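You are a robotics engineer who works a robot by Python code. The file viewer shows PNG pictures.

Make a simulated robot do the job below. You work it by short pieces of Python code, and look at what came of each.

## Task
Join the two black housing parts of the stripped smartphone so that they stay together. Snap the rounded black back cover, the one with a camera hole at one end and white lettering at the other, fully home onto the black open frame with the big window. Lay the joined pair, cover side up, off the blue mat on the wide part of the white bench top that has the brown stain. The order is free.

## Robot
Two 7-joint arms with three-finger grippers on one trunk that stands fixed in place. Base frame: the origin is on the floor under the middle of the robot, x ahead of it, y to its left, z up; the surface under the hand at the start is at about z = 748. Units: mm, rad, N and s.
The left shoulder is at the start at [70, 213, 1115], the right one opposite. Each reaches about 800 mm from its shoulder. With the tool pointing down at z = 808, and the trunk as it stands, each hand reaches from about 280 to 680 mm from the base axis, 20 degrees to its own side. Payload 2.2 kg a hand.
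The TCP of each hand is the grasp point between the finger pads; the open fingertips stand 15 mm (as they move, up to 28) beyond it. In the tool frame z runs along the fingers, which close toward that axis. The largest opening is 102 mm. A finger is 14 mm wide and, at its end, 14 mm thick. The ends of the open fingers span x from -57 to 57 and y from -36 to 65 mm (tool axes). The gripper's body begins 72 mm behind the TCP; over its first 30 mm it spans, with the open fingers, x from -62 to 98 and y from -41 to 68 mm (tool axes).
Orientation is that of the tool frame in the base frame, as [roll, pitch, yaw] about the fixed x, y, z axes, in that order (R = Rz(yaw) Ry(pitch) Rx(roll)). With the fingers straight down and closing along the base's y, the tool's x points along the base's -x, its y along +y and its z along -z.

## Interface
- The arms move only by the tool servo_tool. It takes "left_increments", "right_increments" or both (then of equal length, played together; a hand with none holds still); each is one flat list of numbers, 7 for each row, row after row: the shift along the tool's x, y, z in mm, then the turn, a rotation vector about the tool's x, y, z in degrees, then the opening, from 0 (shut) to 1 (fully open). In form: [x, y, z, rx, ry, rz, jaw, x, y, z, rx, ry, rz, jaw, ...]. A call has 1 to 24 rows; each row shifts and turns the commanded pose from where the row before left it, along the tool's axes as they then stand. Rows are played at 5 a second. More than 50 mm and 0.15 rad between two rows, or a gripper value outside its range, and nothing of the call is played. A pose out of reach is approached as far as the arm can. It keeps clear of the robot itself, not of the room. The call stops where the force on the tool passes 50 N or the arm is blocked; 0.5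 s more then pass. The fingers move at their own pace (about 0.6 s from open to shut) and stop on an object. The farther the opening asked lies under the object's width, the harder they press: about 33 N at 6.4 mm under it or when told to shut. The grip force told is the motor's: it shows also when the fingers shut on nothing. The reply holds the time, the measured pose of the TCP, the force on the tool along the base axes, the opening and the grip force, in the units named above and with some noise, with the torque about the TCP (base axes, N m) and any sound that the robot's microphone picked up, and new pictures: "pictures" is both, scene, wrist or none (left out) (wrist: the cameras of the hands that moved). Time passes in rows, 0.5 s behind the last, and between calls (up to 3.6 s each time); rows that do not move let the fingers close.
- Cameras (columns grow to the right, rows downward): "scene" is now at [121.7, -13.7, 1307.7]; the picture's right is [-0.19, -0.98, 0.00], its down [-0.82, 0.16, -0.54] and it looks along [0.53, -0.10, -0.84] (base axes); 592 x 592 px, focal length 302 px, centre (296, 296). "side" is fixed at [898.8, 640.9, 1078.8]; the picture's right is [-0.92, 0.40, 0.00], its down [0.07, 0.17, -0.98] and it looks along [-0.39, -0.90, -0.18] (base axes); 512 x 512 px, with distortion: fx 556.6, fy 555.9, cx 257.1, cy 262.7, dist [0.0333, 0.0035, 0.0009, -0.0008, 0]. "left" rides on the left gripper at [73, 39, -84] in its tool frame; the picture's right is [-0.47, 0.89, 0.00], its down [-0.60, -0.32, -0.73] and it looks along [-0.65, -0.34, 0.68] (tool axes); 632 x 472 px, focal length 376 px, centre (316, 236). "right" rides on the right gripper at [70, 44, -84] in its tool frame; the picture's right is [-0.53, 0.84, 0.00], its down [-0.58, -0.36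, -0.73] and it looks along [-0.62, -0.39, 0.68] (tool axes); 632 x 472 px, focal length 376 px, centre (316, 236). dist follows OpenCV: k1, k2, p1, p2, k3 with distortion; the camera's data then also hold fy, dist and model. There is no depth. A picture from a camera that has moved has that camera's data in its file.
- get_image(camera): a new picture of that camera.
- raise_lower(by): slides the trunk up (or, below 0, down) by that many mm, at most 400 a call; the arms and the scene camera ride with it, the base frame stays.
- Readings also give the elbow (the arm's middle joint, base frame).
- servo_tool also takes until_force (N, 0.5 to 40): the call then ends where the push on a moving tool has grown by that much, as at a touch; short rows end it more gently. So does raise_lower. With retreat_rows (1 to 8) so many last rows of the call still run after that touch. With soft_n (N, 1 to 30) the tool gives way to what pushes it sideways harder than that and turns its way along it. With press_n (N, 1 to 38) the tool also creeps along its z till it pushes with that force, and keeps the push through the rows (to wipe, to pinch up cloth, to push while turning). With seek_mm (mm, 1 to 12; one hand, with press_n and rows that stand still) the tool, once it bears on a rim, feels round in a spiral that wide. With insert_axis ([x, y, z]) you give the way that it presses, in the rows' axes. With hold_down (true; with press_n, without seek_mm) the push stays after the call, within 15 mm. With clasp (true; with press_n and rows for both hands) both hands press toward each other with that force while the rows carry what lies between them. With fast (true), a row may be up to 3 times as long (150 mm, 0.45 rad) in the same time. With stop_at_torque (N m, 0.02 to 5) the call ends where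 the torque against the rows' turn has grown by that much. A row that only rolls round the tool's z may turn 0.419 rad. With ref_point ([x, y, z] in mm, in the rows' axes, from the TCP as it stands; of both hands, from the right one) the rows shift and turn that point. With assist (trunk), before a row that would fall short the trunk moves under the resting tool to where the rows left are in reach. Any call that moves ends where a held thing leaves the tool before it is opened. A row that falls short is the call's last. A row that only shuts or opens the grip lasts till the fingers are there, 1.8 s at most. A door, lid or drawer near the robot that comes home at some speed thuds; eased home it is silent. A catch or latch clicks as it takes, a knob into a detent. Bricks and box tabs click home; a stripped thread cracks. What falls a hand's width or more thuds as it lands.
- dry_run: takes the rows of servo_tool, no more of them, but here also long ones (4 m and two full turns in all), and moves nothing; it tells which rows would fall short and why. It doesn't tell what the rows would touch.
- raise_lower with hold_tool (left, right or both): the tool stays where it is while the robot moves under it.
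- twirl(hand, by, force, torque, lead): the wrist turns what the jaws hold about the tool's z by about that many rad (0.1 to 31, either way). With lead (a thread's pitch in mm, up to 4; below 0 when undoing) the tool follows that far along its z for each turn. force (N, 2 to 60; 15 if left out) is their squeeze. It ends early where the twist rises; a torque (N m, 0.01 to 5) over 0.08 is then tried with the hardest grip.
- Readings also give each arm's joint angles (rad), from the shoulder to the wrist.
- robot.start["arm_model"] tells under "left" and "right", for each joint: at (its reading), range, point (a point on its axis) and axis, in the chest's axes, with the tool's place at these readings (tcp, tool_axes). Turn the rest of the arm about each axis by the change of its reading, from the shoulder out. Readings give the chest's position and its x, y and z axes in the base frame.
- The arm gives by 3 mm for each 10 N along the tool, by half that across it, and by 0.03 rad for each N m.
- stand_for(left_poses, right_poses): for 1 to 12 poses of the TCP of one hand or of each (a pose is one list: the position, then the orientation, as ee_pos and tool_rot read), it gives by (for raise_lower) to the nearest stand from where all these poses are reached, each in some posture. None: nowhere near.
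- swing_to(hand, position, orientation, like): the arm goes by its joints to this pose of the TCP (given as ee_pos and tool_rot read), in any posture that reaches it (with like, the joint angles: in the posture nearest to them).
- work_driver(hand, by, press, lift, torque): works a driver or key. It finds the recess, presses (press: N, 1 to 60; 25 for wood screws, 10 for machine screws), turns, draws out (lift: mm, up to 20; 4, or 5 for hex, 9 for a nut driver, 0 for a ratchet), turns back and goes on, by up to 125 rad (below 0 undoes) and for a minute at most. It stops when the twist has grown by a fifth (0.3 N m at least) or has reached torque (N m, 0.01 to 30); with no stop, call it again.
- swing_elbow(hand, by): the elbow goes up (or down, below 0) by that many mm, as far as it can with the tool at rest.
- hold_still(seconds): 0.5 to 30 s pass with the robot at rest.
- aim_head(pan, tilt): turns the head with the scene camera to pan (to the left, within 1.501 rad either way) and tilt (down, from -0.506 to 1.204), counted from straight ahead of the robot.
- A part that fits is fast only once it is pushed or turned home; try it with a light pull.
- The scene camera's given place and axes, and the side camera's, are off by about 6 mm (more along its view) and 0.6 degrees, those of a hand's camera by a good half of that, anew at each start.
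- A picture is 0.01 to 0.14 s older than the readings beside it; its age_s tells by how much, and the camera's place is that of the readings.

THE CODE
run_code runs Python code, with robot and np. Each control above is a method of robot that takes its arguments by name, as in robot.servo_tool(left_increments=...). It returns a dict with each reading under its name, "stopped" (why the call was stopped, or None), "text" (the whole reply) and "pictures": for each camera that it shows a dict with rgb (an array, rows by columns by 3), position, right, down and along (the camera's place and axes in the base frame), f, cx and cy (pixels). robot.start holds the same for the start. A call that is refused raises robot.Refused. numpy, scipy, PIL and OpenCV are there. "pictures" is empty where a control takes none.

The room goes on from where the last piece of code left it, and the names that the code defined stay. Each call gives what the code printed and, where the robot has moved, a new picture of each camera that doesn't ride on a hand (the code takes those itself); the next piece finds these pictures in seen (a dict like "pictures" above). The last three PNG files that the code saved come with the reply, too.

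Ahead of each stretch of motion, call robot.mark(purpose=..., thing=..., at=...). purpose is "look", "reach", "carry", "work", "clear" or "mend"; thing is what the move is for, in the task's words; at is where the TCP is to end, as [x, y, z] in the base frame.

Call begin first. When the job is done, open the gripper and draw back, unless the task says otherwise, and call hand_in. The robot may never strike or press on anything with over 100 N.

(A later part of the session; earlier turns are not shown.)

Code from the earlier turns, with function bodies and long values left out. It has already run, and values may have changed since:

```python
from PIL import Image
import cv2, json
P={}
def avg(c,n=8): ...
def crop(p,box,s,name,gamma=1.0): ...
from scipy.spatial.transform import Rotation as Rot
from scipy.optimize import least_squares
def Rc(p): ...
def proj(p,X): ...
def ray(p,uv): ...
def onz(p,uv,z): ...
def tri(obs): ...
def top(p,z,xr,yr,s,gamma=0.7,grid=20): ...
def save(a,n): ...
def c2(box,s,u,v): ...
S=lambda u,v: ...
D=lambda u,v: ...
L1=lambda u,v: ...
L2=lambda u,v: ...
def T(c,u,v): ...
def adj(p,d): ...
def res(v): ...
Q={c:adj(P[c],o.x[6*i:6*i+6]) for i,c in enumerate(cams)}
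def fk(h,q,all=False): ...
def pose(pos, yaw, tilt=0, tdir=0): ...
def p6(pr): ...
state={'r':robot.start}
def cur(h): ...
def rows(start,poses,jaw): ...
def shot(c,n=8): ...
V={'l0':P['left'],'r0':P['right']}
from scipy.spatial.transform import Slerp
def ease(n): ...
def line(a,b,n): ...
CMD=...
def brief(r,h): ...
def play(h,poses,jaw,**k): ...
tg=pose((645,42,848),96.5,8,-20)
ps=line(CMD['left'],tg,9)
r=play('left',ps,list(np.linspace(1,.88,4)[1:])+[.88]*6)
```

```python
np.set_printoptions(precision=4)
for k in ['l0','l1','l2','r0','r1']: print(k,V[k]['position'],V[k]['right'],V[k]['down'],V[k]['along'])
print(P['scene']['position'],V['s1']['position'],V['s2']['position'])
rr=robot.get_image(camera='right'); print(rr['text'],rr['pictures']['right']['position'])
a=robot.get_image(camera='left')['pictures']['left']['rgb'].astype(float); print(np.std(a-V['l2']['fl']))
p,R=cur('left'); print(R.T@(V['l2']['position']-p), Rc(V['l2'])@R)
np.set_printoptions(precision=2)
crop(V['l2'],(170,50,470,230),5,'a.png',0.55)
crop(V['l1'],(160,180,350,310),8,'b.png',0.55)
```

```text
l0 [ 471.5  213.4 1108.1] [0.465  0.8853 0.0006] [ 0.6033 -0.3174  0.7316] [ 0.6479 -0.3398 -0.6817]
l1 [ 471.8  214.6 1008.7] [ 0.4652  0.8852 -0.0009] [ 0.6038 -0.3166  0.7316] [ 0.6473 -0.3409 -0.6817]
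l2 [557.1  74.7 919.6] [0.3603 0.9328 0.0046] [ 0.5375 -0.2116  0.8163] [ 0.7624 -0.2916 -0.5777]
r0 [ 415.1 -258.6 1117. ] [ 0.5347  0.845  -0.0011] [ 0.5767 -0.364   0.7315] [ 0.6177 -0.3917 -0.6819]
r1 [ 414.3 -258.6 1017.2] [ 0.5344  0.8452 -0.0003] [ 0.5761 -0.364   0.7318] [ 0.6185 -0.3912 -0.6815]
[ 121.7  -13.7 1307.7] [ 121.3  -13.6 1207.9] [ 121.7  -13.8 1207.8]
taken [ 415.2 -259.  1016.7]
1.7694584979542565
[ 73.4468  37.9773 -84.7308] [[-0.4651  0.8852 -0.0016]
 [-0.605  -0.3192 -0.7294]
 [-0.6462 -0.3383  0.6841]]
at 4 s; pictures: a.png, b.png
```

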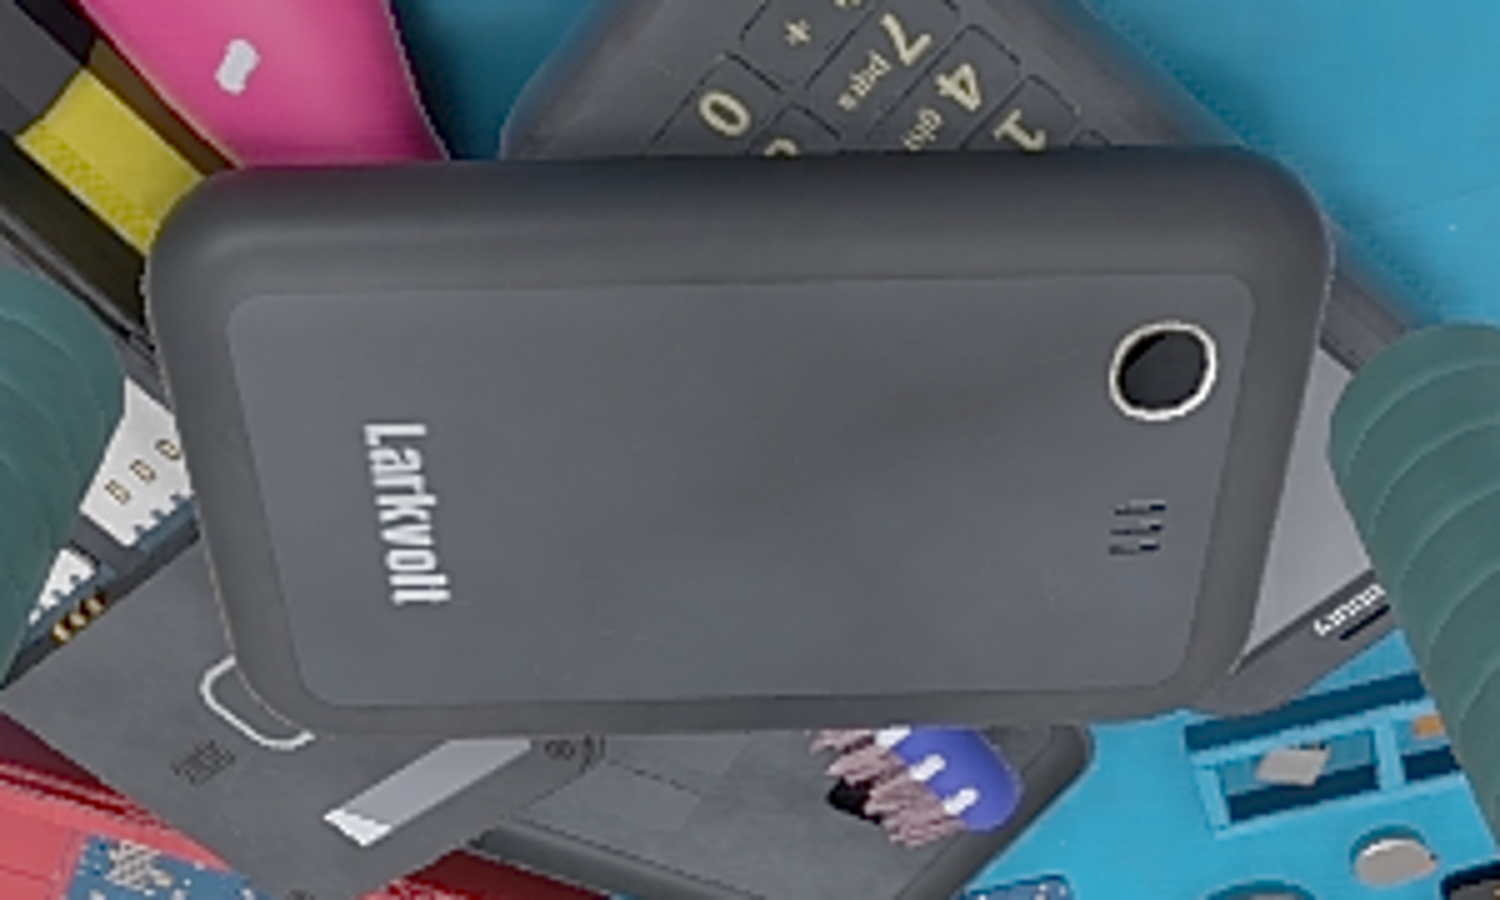

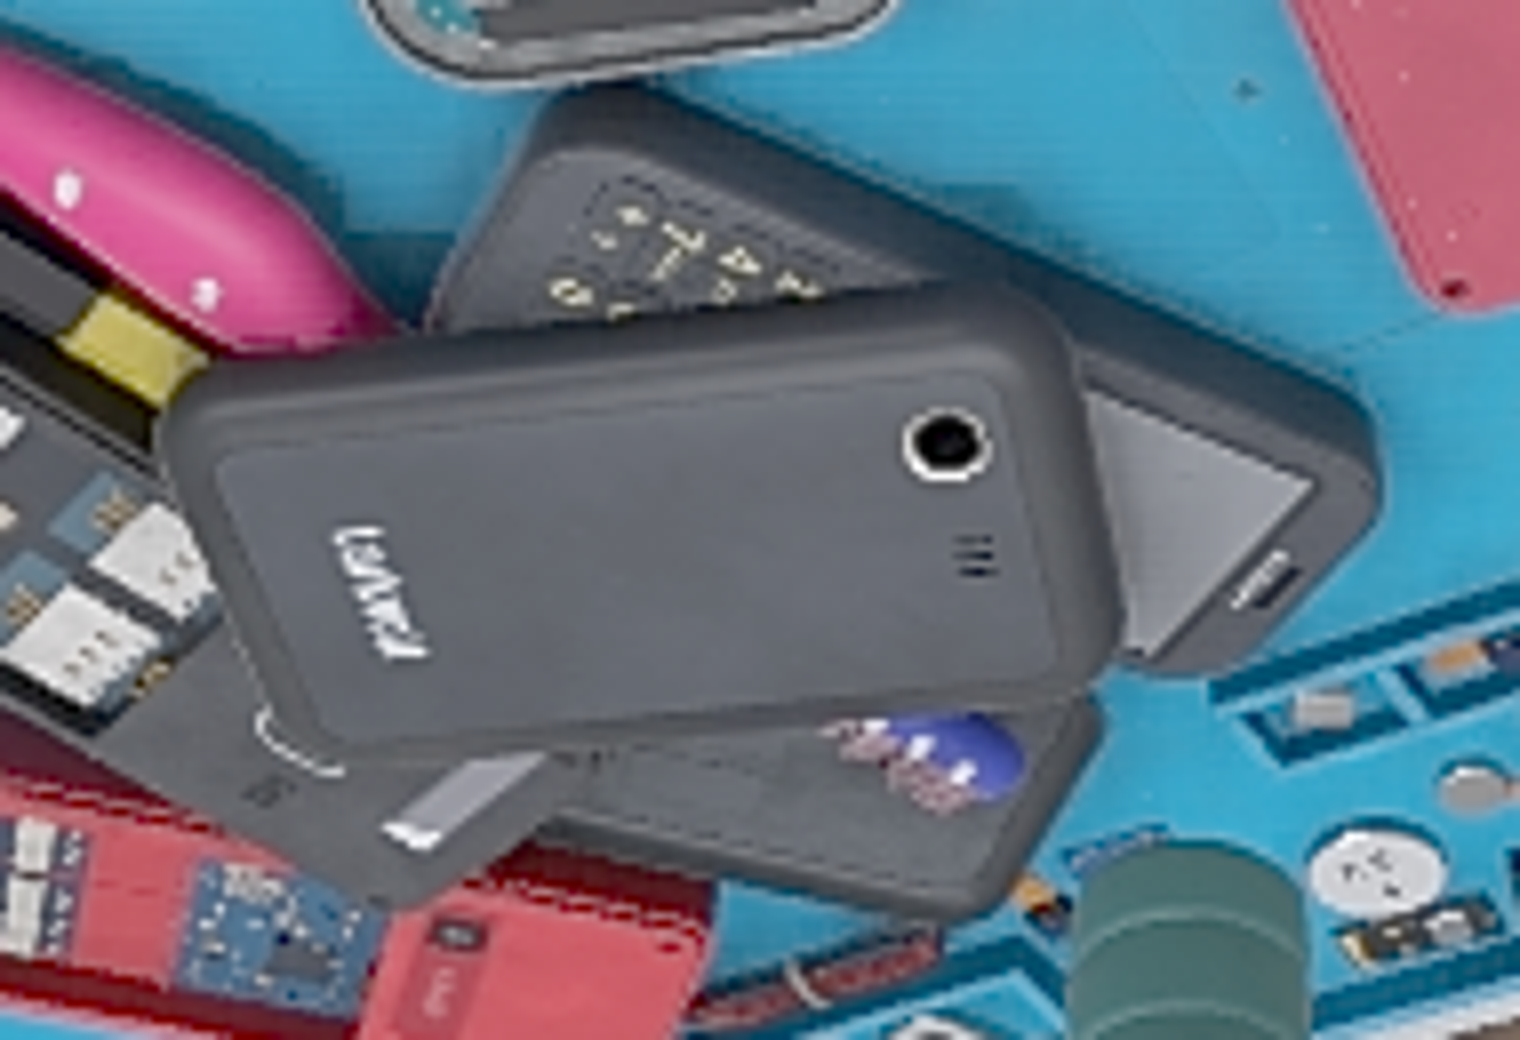

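```python
from scipy.ndimage import map_coordinates, gaussian_filter
R0=np.diag([-1.,1,-1])
def mkcam(pos,M,f=376.4): return dict(position=np.array(pos,float),right=M[0],down=M[1],along=M[2],f=f,cx=316.,cy=236.)
def nomM(az,el):
    a=np.array([-np.cos(az)*np.cos(el),-np.sin(az)*np.cos(el),np.sin(el)]); r=np.array([-np.sin(az),np.cos(az),0]); return np.array([r,np.cross(a,r),a])
NOM={'left':mkcam([73.3,38.6,-84.4],nomM(np.arctan2(.4651,.8852),np.arcsin(.6820))),'right':mkcam([70.1,44.3,-84.4],nomM(np.arctan2(.5345,.8451),np.arcsin(.6820)))}
print(Rc(NOM['left']))
def samp(im,uv):
    return np.stack([map_coordinates(im[...,c],[uv[...,1]-.5,uv[...,0]-.5],order=1,mode='nearest') for c in range(3)],-1)
def finger_sil(cam,r,zt,rho=7.,fil=2.0):
    out=[]
    for ph in np.radians([90,210,330]):
        c=np.array([r*np.cos(ph),r*np.sin(ph)]); d=cam['position'][:2]-c; L=np.linalg.norm(d); a0=np.arctan2(d[1],d[0]); da=np.arccos(rho/L)
        for s in(-1,1):
            a=a0+s*da; n=np.array([np.cos(a),np.sin(a),0])
            outer=(n[:2]@c)/r>0.5
            for z in np.arange(zt-(20 if outer else 44),zt-3,1.5):
                out.append((np.array([*(c+rho*n[:2]),z]),n,0))
        for a in a0+np.linspace(-.8,.8,13)*da:
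            e=np.array([np.cos(a),np.sin(a),0]); cc=np.array([*c,zt-fil])+(rho-fil)*e
            v=cc-cam['position']; b=np.arctan2(-(v@e),v[2]); n=np.cos(b)*e+np.sin(b)*np.array([0,0,1.])
            out.append((cc+fil*n,n,1))
    X=np.array([o[0] for o in out]); N=np.array([o[1] for o in out]); return X,N
def imnormal(cam,X,N):
    n=N@Rc(cam).T; n=n[:,:2]; return n/np.linalg.norm(n,axis=1,keepdims=True)
def findedges(im,uv,n,w,mode='finger'):
    t=np.arange(-w,w+.01,.25); pr=samp(im,uv[:,None]+n[:,None]*t[None,:,None])
    if mode=='finger':
        ch=pr/(pr.sum(-1,keepdims=True)+20); f=np.concatenate([ch*4,np.log(pr.sum(-1,keepdims=True)+20)*.7],-1)
    else: f=np.sqrt(pr+5)
    g=np.linalg.norm(f[:,4:]-f[:,:-4],axis=-1); tt=t[2:-2]
    i=np.argmax(g*np.exp(-.5*(tt/w)**2),1); return uv+n*tt[i][:,None],g[np.arange(len(i)),i]
def calib(h,views):
    x=np.r_[np.zeros(6),7.,[v[2] for v in views],[0.]]
    for w in [12,8,5,3,2.5,2.5]:
        E=[]
        cam=adj(NOM[h],x[:6])
        for j,(p,gap,z0,zs) in enumerate(views):
            X,N=finger_sil(cam,gap/2+7+x[-1],x[7+j],x[6]); uv=proj(cam,X); n=imnormal(cam,X,N); e,g=findedges(p['rgb'].astype(float),uv,n,w); E.append((e,n))
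        def f(x):
            cam=adj(NOM[h],x[:6]); r=[]
            for j,(p,gap,z0,zs) in enumerate(views):
                X,N=finger_sil(cam,gap/2+7+x[-1],x[7+j],x[6]); r+=list(((proj(cam,X)-E[j][0])*E[j][1]).sum(1)/.7)
            pr=list(x[:3]/2)+list(x[3:6]/.22)+[(x[6]-7)/.3,x[-1]/.6]+[(x[7+j]-v[2])/v[3] for j,v in enumerate(views)]
            r=np.array(r); r=np.sign(r)*np.sqrt(np.log1p(r*r))
            return np.r_[r*.5,pr]
        o=least_squares(f,x); x=o.x
    print(x,np.median(np.abs(o.fun))*1.4); return x
xl=calib('left',[(V['l0'],100.2,15.6,.5),(V['l1'],100.2,15.6,.5),(V['l2'],87.0,20,5)])
def overlay(p,uvs,box,s,name,gamma=.7,cols=[(255,0,0),(0,255,0),(255,255,0),(255,0,255)]):
    a=(255*(p['rgb']/255.)**gamma).astype(np.uint8); im=Image.fromarray(a).crop(box); a=np.array(im.resize((im.width*s,im.height*s),Image.BICUBIC))
    for uv,c in zip(uvs,cols*5):
        for u,v in uv: cv2.circle(a,(int((u-box[0])*s),int((v-box[1])*s)),1,c,-1)
    if name: save(a,name)
    return a
cam=adj(NOM['left'],xl[:6])
overlay(V['l2'],[proj(cam,finger_sil(cam,87/2+7+xl[-1],xl[9],xl[6])[0]),proj(NOM['left'],finger_sil(NOM['left'],87/2+7,20)[0])],(80,80,560,400),3,'a.png');
```

```text
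[[-0.47  0.89  0.  ]
 [-0.6  -0.32 -0.73]
 [-0.65 -0.34  0.68]]
[ 3.88  2.42 -0.63 -0.2   0.16 -0.18  6.72 15.64 15.51 28.86  0.24] 0.5744968810816392
at 4 s; pictures: a.png
```

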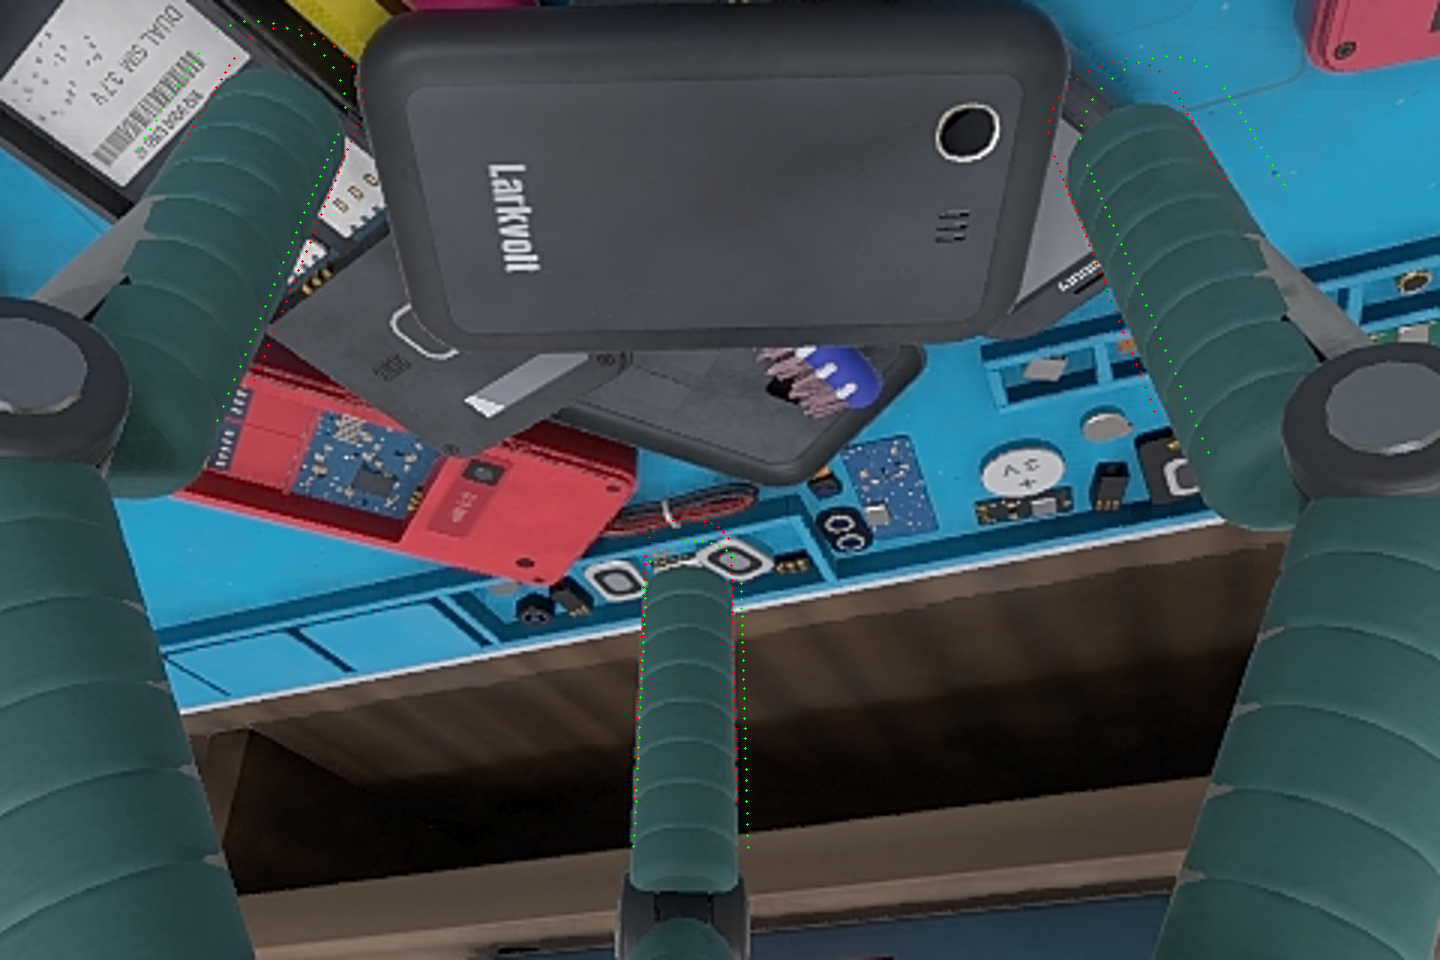

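```python
def calib(h,views,x0,ws=[6,4,3,2.5,2.5]):
    x=np.r_[x0,6.8,[v[2] for v in views],[0.]]
    for w in ws:
        E=[]
        cam=adj(NOM[h],x[:6])
        for j,(p,gap,z0,zs) in enumerate(views):
            X,N=finger_sil(cam,gap/2+7+x[-1],x[7+j],x[6]); uv=proj(cam,X); n=imnormal(cam,X,N); e,g=findedges(p['rgb'].astype(float),uv,n,w); E.append((e,n))
        def f(x):
            cam=adj(NOM[h],x[:6]); r=[]
            for j,(p,gap,z0,zs) in enumerate(views):
                X,N=finger_sil(cam,gap/2+7+x[-1],x[7+j],x[6]); r+=list(((proj(cam,X)-E[j][0])*E[j][1]).sum(1)/.7)
            pr=list(x[:3]/2)+list(x[3:6]/.22)+[(x[6]-7)/.3,x[-1]/.6]+[(x[7+j]-v[2])/v[3] for j,v in enumerate(views)]
            r=np.array(r); r=np.sign(r)*np.sqrt(np.log1p(r*r))
            return np.r_[r*.5,pr]
        o=least_squares(f,x); x=o.x
    print(x,np.median(np.abs(o.fun))*1.4,np.sqrt(np.diag(np.linalg.inv(o.jac.T@o.jac)))); return x
xl=calib('left',[(V['l0'],100.2,14,3),(V['l1'],100.2,14,3),(V['l2'],87.0,18,5)],np.r_[3.9,2.4,-1.5,0,0,0])
cam=adj(NOM['left'],xl[:6])
overlay(V['l2'],[proj(cam,finger_sil(cam,87/2+7+xl[-1],xl[9],xl[6])[0])],(80,80,560,400),3,'a.png');
overlay(V['l1'],[proj(cam,finger_sil(cam,100.2/2+7+xl[-1],xl[8],xl[6])[0])],(60,80,580,410),3,'b.png');
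```

```text
[ 4.    2.35 -1.18 -0.22  0.14 -0.2   6.77 15.12 14.98 19.5   0.31] 0.47117451804057425 [0.57 0.38 1.45 0.11 0.12 0.07 0.06 1.45 1.45 1.47 0.4 ]
at 4 s; pictures: a.png, b.png
```

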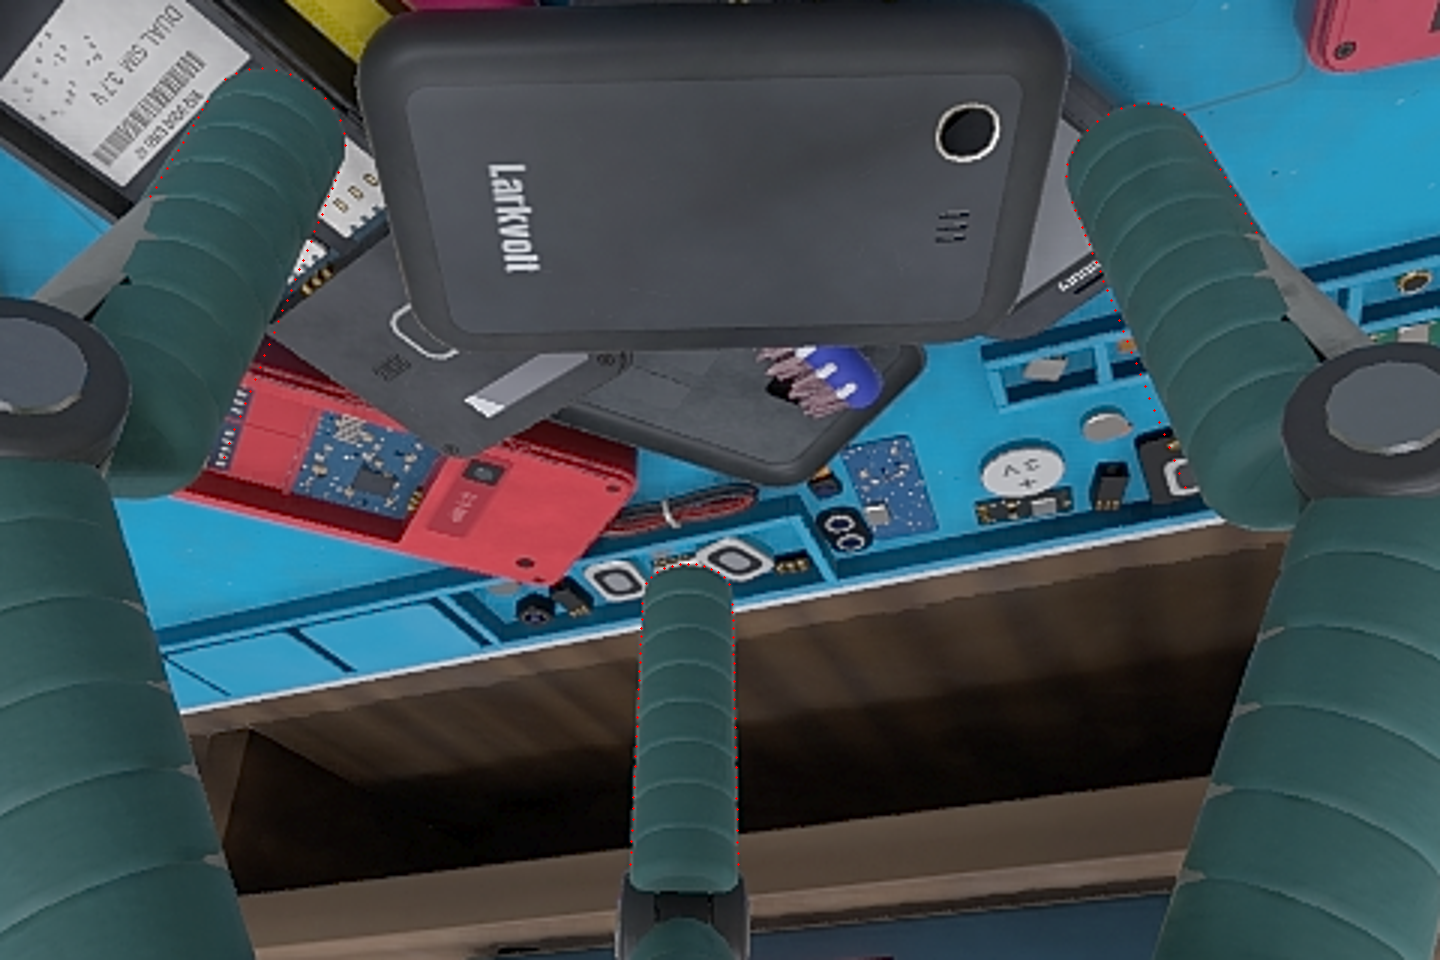

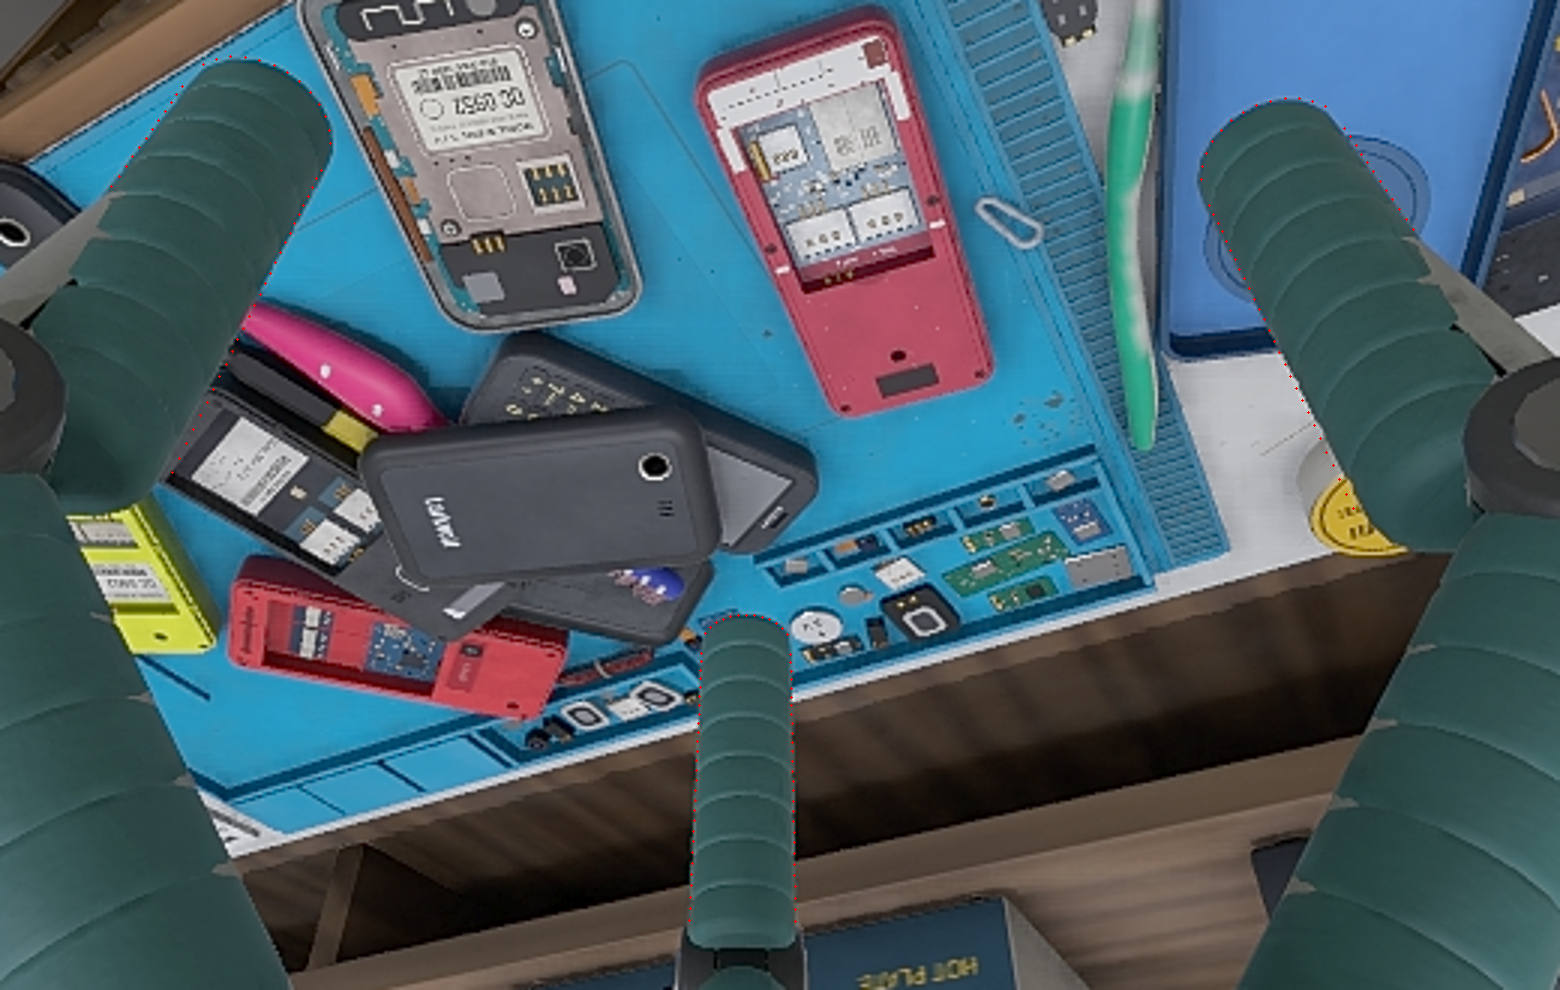

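```python
MNT={'left':adj(NOM['left'],xl[:6])}
def toolpose(h,p):
    R=Rc(p).T@Rc(NOM[h]); return p['position']-R@NOM[h]['position'],R
def camat(h,tp,p):
    q=dict(p); q['position']=tp[0]+tp[1]@MNT[h]['position']; q['right'],q['down'],q['along']=Rc(MNT[h])@tp[1].T; q['tp']=tp; return q
def meanpose(ps): return np.mean([p[0] for p in ps],0),Rot.from_matrix([p[1] for p in ps]).mean().as_matrix()
W={}
W['l0']=camat('left',meanpose([toolpose('left',V['l0']),(np.array([545,174.7,1023.6]),R0)]),V['l0'])
W['l1']=camat('left',meanpose([toolpose('left',V['l1']),(np.array([544.7,174.4,923.7]),R0)]),V['l1'])
W['l2']=camat('left',meanpose([toolpose('left',V['l2']),cur('left')]),V['l2'])
W['d']=Q['side']
print([W[k]['tp'][0] for k in ['l0','l1','l2']])
a0=lambda u,v:c2((180,110),7,u,v); a1=lambda u,v:c2((160,180),8,u,v); a2=lambda u,v:c2((170,50),5,u,v); f2=lambda u,v:np.array([u,v])/2; dd=lambda u,v:c2((205,375),16,u,v); d4=lambda u,v:c2((40,270),4,u,v)
O={'ring':dict(l0=a0(729,400),l1=a1(946,445),l2=a2(1163,371),d=dd(766,646)),
'spk':dict(l0=a0(748,494),l1=a1(975,557),l2=a2(1137,531),d=dd(550,622)),
'text':dict(l0=a0(310,525),l1=a1(378,594),l2=a2(404,516),d=dd(575,240)),
'pinkdot':dict(l0=a0(191,288),l1=a1(205,294),l2=a2(236,66)),
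'pinkdot1':dict(l0=a0(95,200),l1=a1(68,189),l2=f2(367,44)),
'k0':dict(l0=a0(453,284),l1=a1(570,292),l2=a2(724,113)),
'k*':dict(l0=a0(499,219),l1=a1(631,214),l2=f2(679,97)),
'k4':dict(l0=a0(581,260),l1=a1(738,261),l2=a2(961,84)),
'b1':dict(l0=a0(737,699),l1=a1(962,772),l2=a2(960,800)),
'b2':dict(l0=a0(705,678),l1=a1(920,750),l2=a2(928,769)),
'gd':dict(l0=a0(1118,741),l1=a1(1473,785),l2=f2(896,443),d=d4(494,750)),
'bat':dict(l0=a0(1043,818),l1=a1(1376,870),l2=f2(841,472),d=d4(438,723)),
'rs':dict(l0=a0(1097,287),l1=a1(1453,290),l2=f2(1057,193),d=d4(879,717)),
'rh':dict(l0=f2(702,268),l1=f2(719,397),l2=f2(1178,111),d=d4(953,745)),
'speck':dict(l0=a0(946,136),l1=a1(1246,88),l2=f2(986,71)),
'r2':dict(l0=a0(353,852),l1=a1(457,934),l2=f2(482,475),d=d4(549,495)),
'wt':dict(l0=a0(326,747),l1=a1(412,835),l2=a2(358,826)),
'yc':dict(l0=a0(118,290),l1=a1(105,292),l2=a2(82,66)),
'scr':dict(l0=a0(995,452),l1=a1(1313,485),d=dd(508,1025)),
}
def bundle(O,sg):
    cs=list(sg); ns=list(O); n=6*len(cs)
    X0=np.array([tri([(W[c],uv) for c,uv in O[k].items()])[0] for k in ns])
    def res(v):
        Q={c:adj(W[c],v[6*i:6*i+6]) for i,c in enumerate(cs)}; X=v[n:].reshape(-1,3); r=[]
        for k,x in zip(ns,X):
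            for c,uv in O[k].items(): r+=list((proj(Q[c],x)-uv)/0.3)
        for i,c in enumerate(cs): r+=list(v[6*i:6*i+3]/sg[c][0])+list(v[6*i+3:6*i+6]/sg[c][1])
        return np.array(r)
    o=least_squares(res,np.r_[np.zeros(n),X0.ravel()],loss='soft_l1')
    print(o.x[:n].reshape(-1,6),np.sqrt(np.mean(o.fun[:-n]**2))*.3)
    X=dict(zip(ns,o.x[n:].reshape(-1,3)))
    for k in ns: print(k,X[k])
    return {c:adj(W[c],o.x[6*i:6*i+6]) for i,c in enumerate(cs)},X
W2,XX=bundle(O,{'l0':(.3,.06),'l1':(.3,.06),'l2':(.3,.06),'d':(3,.3)}); W.update(W2)
```

```text
[array([ 544.93,  174.77, 1023.67]), array([544.89, 175.15, 924.02]), array([644.47,  41.49, 847.04])]
[[ 0.18  0.    0.02 -0.02 -0.02  0.02]
 [ 0.03 -0.21  0.32 -0.06 -0.05 -0.05]
 [-0.25  0.16 -0.34  0.03  0.01  0.02]
 [ 0.92  4.5  -1.84  0.23  0.42  0.31]] 0.17667438894783957
ring [665.81  75.51 783.77]
spk [681.1   69.97 786.25]
text [654.31   6.66 786.64]
pinkdot [616.71  10.7  773.94]
pinkdot1 [598.88   7.42 772.78]
k0 [634.44  46.23 774.42]
k* [628.41  58.88 774.49]
k4 [639.12  65.18 774.4 ]
b1 [723.4   41.9  778.29]
b2 [716.39  39.96 778.58]
gd [776.64  89.68 762.11]
bat [787.56  69.46 762.24]
rs [680.74 130.55 772.08]
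rh [668.79 152.11 772.24]
speck [653.9  118.86 760.04]
r2 [726.45 -41.81 774.62]
wt [695.68 -22.43 784.23]
yc [614.71  -4.01 767.97]
scr [698.42 104.3  775.37]
at 4 s; pictures: none, as the robot has not moved
```

```python
def rrect(a,b,rc,nl=14,ns=8,nc=5):
    Pn=[]
    for sx in(-1,1):
        for t in np.linspace(-1,1,nl): Pn.append((sx*a,t*(b-rc),sx,0))
        for t in np.linspace(-1,1,ns): Pn.append((t*(a-rc),sx*b,0,sx))
        for sy in(-1,1):
            for t in np.linspace(0,np.pi/2,nc+2)[1:-1]: Pn.append((sx*(a-rc+rc*np.cos(t)),sy*(b-rc+rc*np.sin(t)),sx*np.cos(t),sy*np.sin(t)))
    Pn=np.array(Pn,float); z=np.zeros((len(Pn),1)); return np.c_[Pn[:,:2],z],np.c_[Pn[:,2:],z]
def PR(x): return np.array(x[:3]),Rot.from_euler('xyz',x[3:6],degrees=True).as_matrix()
def curve2d(cam,X,N,Z):
    uv=proj(cam,X); t=proj(cam,X+np.cross(Z,N)*.1)-uv; n=np.c_[t[:,1],-t[:,0]]; n/=np.linalg.norm(n,axis=1,keepdims=True)
    n*=np.sign(((proj(cam,X+N*.1)-uv)*n).sum(1))[:,None]; return uv,n
def covermodel(cam,x,sh):
    a,b,rp,A,B,rc,H,fl=sh; p,R=PR(x); Z=R[:,2]
    X,N=rrect(a,b,rp,nc=1); uv1,n1=curve2d(cam,p+X@R.T,N@R.T,Z)
    X,N=rrect(A,B,rc); X=p+X@R.T; N=N@R.T
    c=X-N*fl-Z*fl; v=c-cam['position']; vn=(v*N).sum(1); vz=v@Z
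    be=np.arctan2(vn,-vz)   # elevation of the silhouette normal
    S_=np.where((be>0)[:,None],c+fl*(np.cos(be)[:,None]*N+np.sin(be)[:,None]*Z),X-Z*H)
    uv2,n2=curve2d(cam,S_,N,Z)
    return np.r_[uv1,uv2],np.r_[n1,n2],len(uv1)
def rob(r): return np.sign(r)*np.sqrt(np.log1p(r*r))
def fitcover(cams,x,sh,ws=[3,2,1.5,1.5],fixsh=False,feat=None):
    v=np.r_[x,sh]; sh0=np.array(sh)
    for w in ws:
        E=[]
        for c in cams:
            uv,n,k=covermodel(c,v[:6],v[6:]); e,g=findedges(c.get('fl',c['rgb'].astype(float)),uv,n,w,'g'); E.append((e,n,np.clip(g/.3,0,1)))
        def f(v):
            r=[rob(((covermodel(c,v[:6],v[6:])[0]-e)*n).sum(1)/.4)*g for c,(e,n,g) in zip(cams,E)]
            r.append((v[6:]-sh0)/(.001 if fixsh else 2))
            if feat is not None: r.append(feat(v))
            return np.concatenate(r)
        o=least_squares(f,v); v=o.x
    print(v[:6],v[6:],np.median(np.abs(o.fun))); return v[:6],v[6:]
# start: panel edge points picked in l2
pk=[((400,290),0,-1),((1100,274),0,-1),((450,701),0,1),((1050,689),0,1),((243,400),1,-1),((287,620),1,-1),((1240,380),1,1),((1197,610),1,1)]
def f(v):
    p,R=PR(v); r=[(XX[k]-p)@R[:,2] for k in('ring','spk','text')]
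    for uv,ax,s in pk:
        c=W['l2']; d=ray(c,a2(*uv)); X=c['position']+d*((p-c['position'])@R[:,2])/(d@R[:,2]); r.append(3*((X-p)@R[:,ax]-s*v[6+ax]))
    return r
o=least_squares(f,[665,35,786,0,-7,-23,22,45]); print(o.x,o.fun)
ft=lambda v:np.array([(XX[k]-v[:3])@PR(v)[1][:,2]/.2 for k in('ring','spk','text')])
xc,sh=fitcover([W[k] for k in('l2','l1','l0','d')],o.x[:6],[o.x[6],o.x[7],4,o.x[6]+6,o.x[7]+6,10,8,4],feat=ft)
overlay(W['l2'],[covermodel(W['l2'],xc,sh)[0]],(170,50,470,230),5,'a.png',.55)
A=overlay(W['d'],[covermodel(W['d'],xc,sh)[0]],(205,375,275,440),10,None,.55);B=overlay(W['l1'],[covermodel(W['l1'],xc,sh)[0]],(160,180,330,310),5,None,.55); save(np.hstack([A,B]),'b.png')
```

```text
[664.88  36.31 786.29  -0.69 -10.94 -20.13  21.63  44.19] [ 0.37 -0.28 -0.09  0.22 -0.22 -0.09  0.09  0.31 -0.31  0.01 -0.01]
[665.08  36.15 786.35  -0.95  -9.31 -20.12] [21.97 44.11  4.06 29.67 51.87 11.52  7.8   5.9 ] 0.5858578657632725
at 4 s; pictures: a.png, b.png
```

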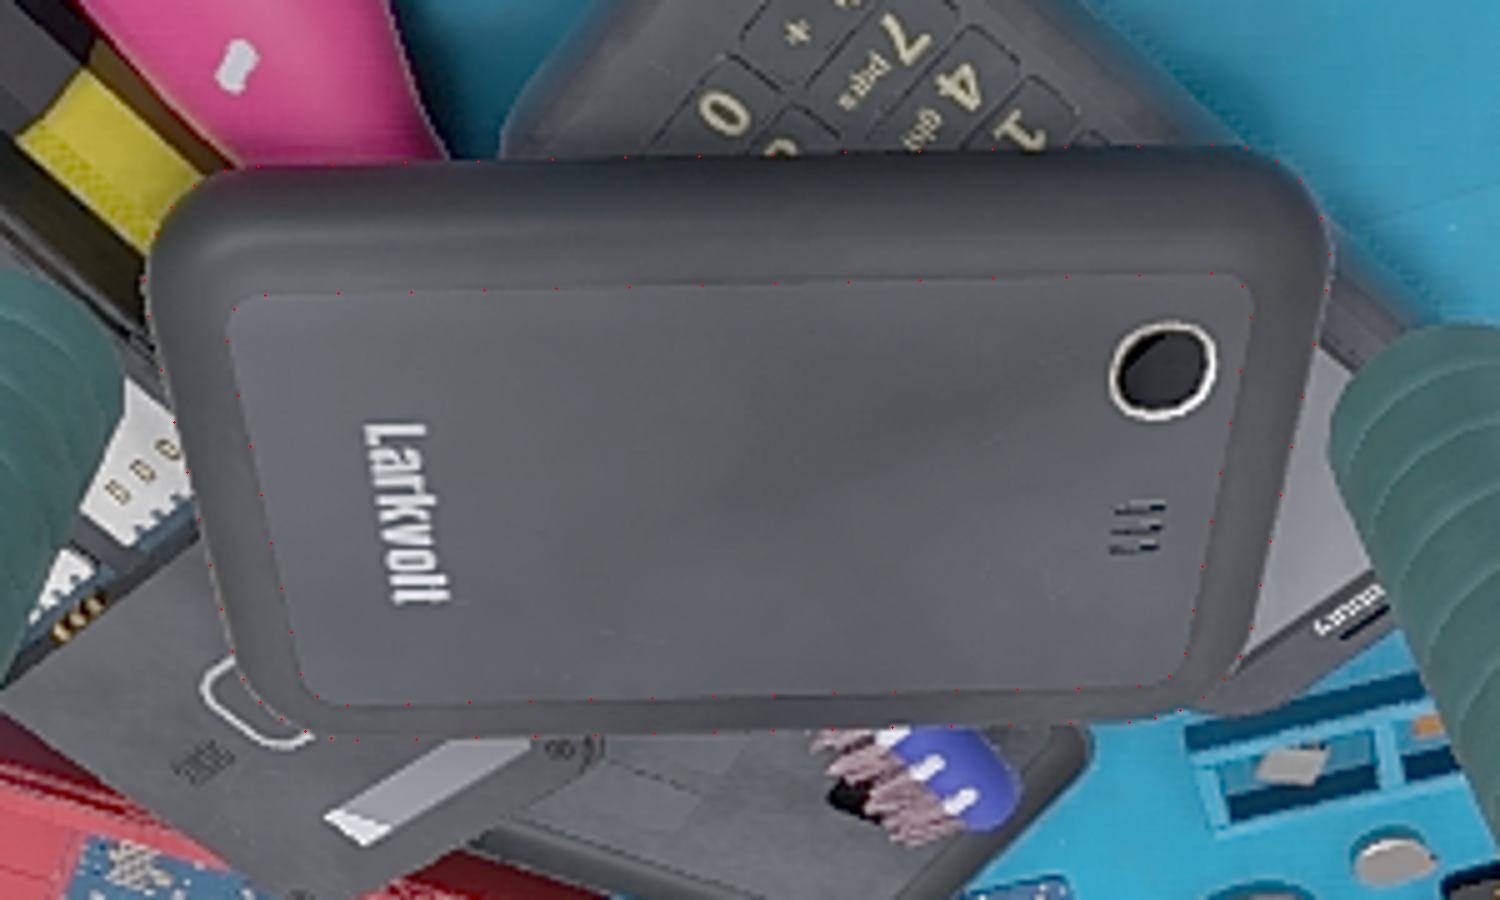

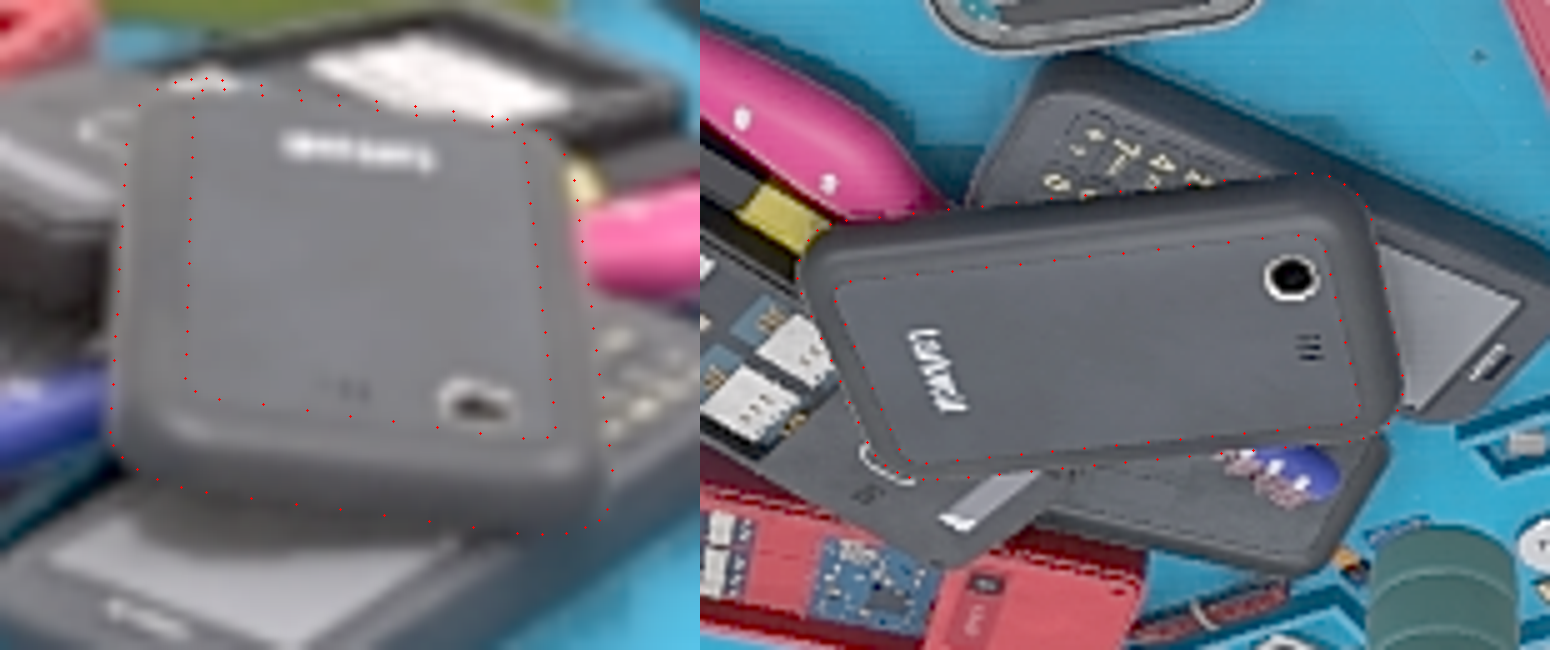

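```python
RG=Rot.from_euler('z',30,degrees=True).as_matrix()@R0
pc,Rcv=PR(xc)
G=(pc+Rcv@np.array([-12.1,0,13.8]),Rcv@RG); print(p6(G))
def tips(tp,gap,zt):
    r=gap/2+7.3; return np.array([tp[0]+tp[1]@np.array([r*np.cos(a),r*np.sin(a),zt]) for a in np.radians([90,210,330])])
print(tips(G,82.4,20.8)); print(tips(G,91.3,18.2))
xr=(590,740);yr=(-40,130);s=6
a=top(W['l2'],774.4,xr,yr,s,gamma=.6); b=top(W['l0'],774.4,xr,yr,s,gamma=.6)
for im in(a,b):
  for g,z,c in[(82.4,20.8,(255,0,0)),(91.3,18.2,(0,255,0))]:
    for t in tips(G,g,z): cv2.circle(im,(int((yr[1]-t[1])*s),int((xr[1]-t[0])*s)),7*s,c,1)
save(a,'a.png'); save(b,'b.png')
print(robot.dry_run(left_increments=rows(CMD['left'],[G],.92))['text'])
```

```text
[651.8479077100516, 41.243663095691026, 798.005671841744, -3.045559898580612, 0.13234810926813645, -2.964100120778418]
[[646.97  87.39 772.87]
 [699.83  23.3  785.33]
 [617.87   8.6  774.24]]
[[645.86  91.94 775.02]
 [703.57  21.98 788.62]
 [614.09   5.92 776.51]]
every row is in reach
at 4 s; pictures: scene, side, a.png, b.png
```

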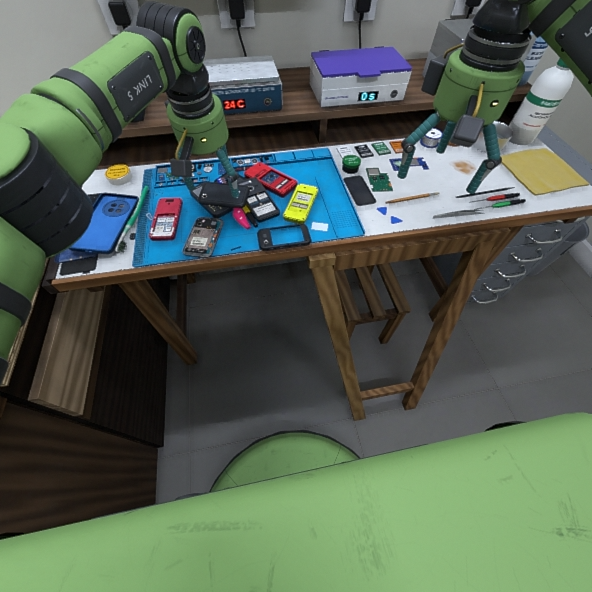

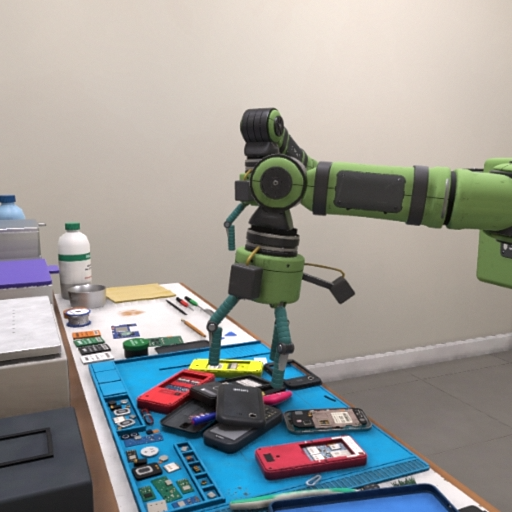

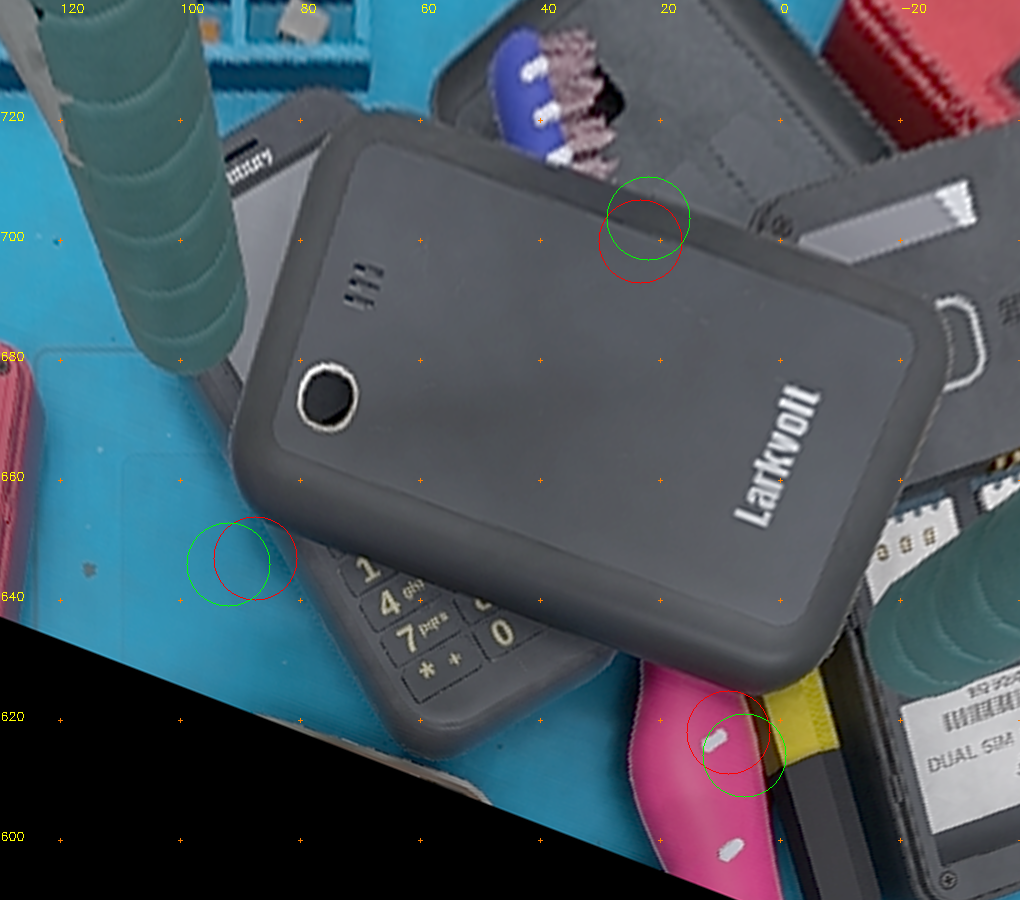

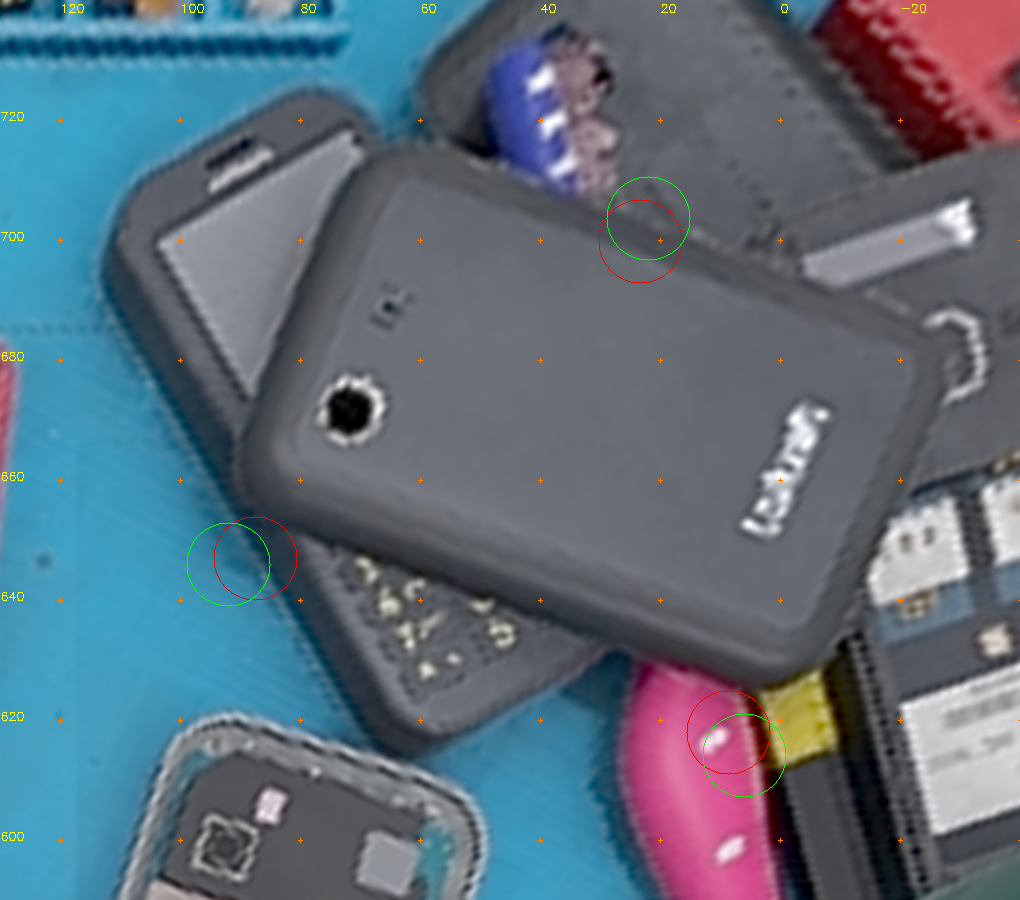

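```python
def tool_of(h,c):
    R=Rc(c).T@Rc(MNT[h]); return c['position']-R@MNT[h]['position'],R
def off(tp,v): return tp[0]+tp[1]@np.array(v,float),tp[1]
def up(tp,v): return tp[0]+np.array(v,float),tp[1]
CMD['left']=tool_of('left',W['l2'])
G1=off(G,[0,0,-1.5])
r=play('left',line(CMD['left'],off(G,[0,0,-14]),4)+[off(G,[0,0,-9]),off(G,[0,0,-4.5]),G1],.92,until_force=4)
def view(h,name):
    V[name]=shot(h); W[name]=camat(h,meanpose([toolpose(h,V[name]),cur(h)]),V[name]); return W[name]
c=view('left','l3'); print(p6(c['tp']),p6(G1))
xc3,_=fitcover([c],xc,sh,ws=[8,5,3,2,1.5],fixsh=True)
def rel(tp,x):
    p,R=PR(x); return R.T@(tp[0]-p),Rot.from_matrix(R.T@tp[1]@RG.T).as_euler('xyz',degrees=True)
print(rel(c['tp'],xc3))
overlay(c,[covermodel(c,xc3,sh)[0],covermodel(c,xc,sh)[0]],(100,60,540,330),3,'a.png',.55);
```

```text
stopped: stopped in row 7 (left hand): the force on the tool changed by as much as was asked; the commanded pose now lies on the row's line, as far along as the tool got
time: 7.1
left_ee_pos: [653.6, 42.2, 802.3]
left_tool_rot: [-3.043, 0.137, -2.966]
left_ft_force: [0.8, 0.2, 2.4]
left_moment: [0.05, -0.02, -0.03]
left_finger_gap: 91.6
left_grip_force: 0.2
left_joint angles: [1.55, -0.003, -1.504, 0.569, -1.656, 1.422, -2.4]
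left_elbow: [369.7, 181.9, 1009.6]
left joints allow a turn about the tool's z of: [0.524, -5.411]
chest position: [0.0, 0.2, 1015.2]
stopped in row 7 (left hand): the force on the tool changed by as much as was asked; the commanded pose now lies on the row's line, as far along as the tool got
[652.7150585266966, 42.51368442014467, 802.871186516718, -3.0431149175776304, 0.1368894905436724, -2.9659147477868166] [651.6285775532161, 41.35044310225786, 799.4857030280708, -3.045559898580612, 0.13234810926813645, -2.964100120778418]
[664.86  37.06 786.61  -1.   -10.33 -20.31] [21.97 44.11  4.06 29.67 51.87 11.52  7.8   5.9 ] 0.5186263069693557
(array([-10.15,   0.58,  18.39]), array([0.07, 0.72, 0.07]))
at 7 s; pictures: scene, side, a.png
```

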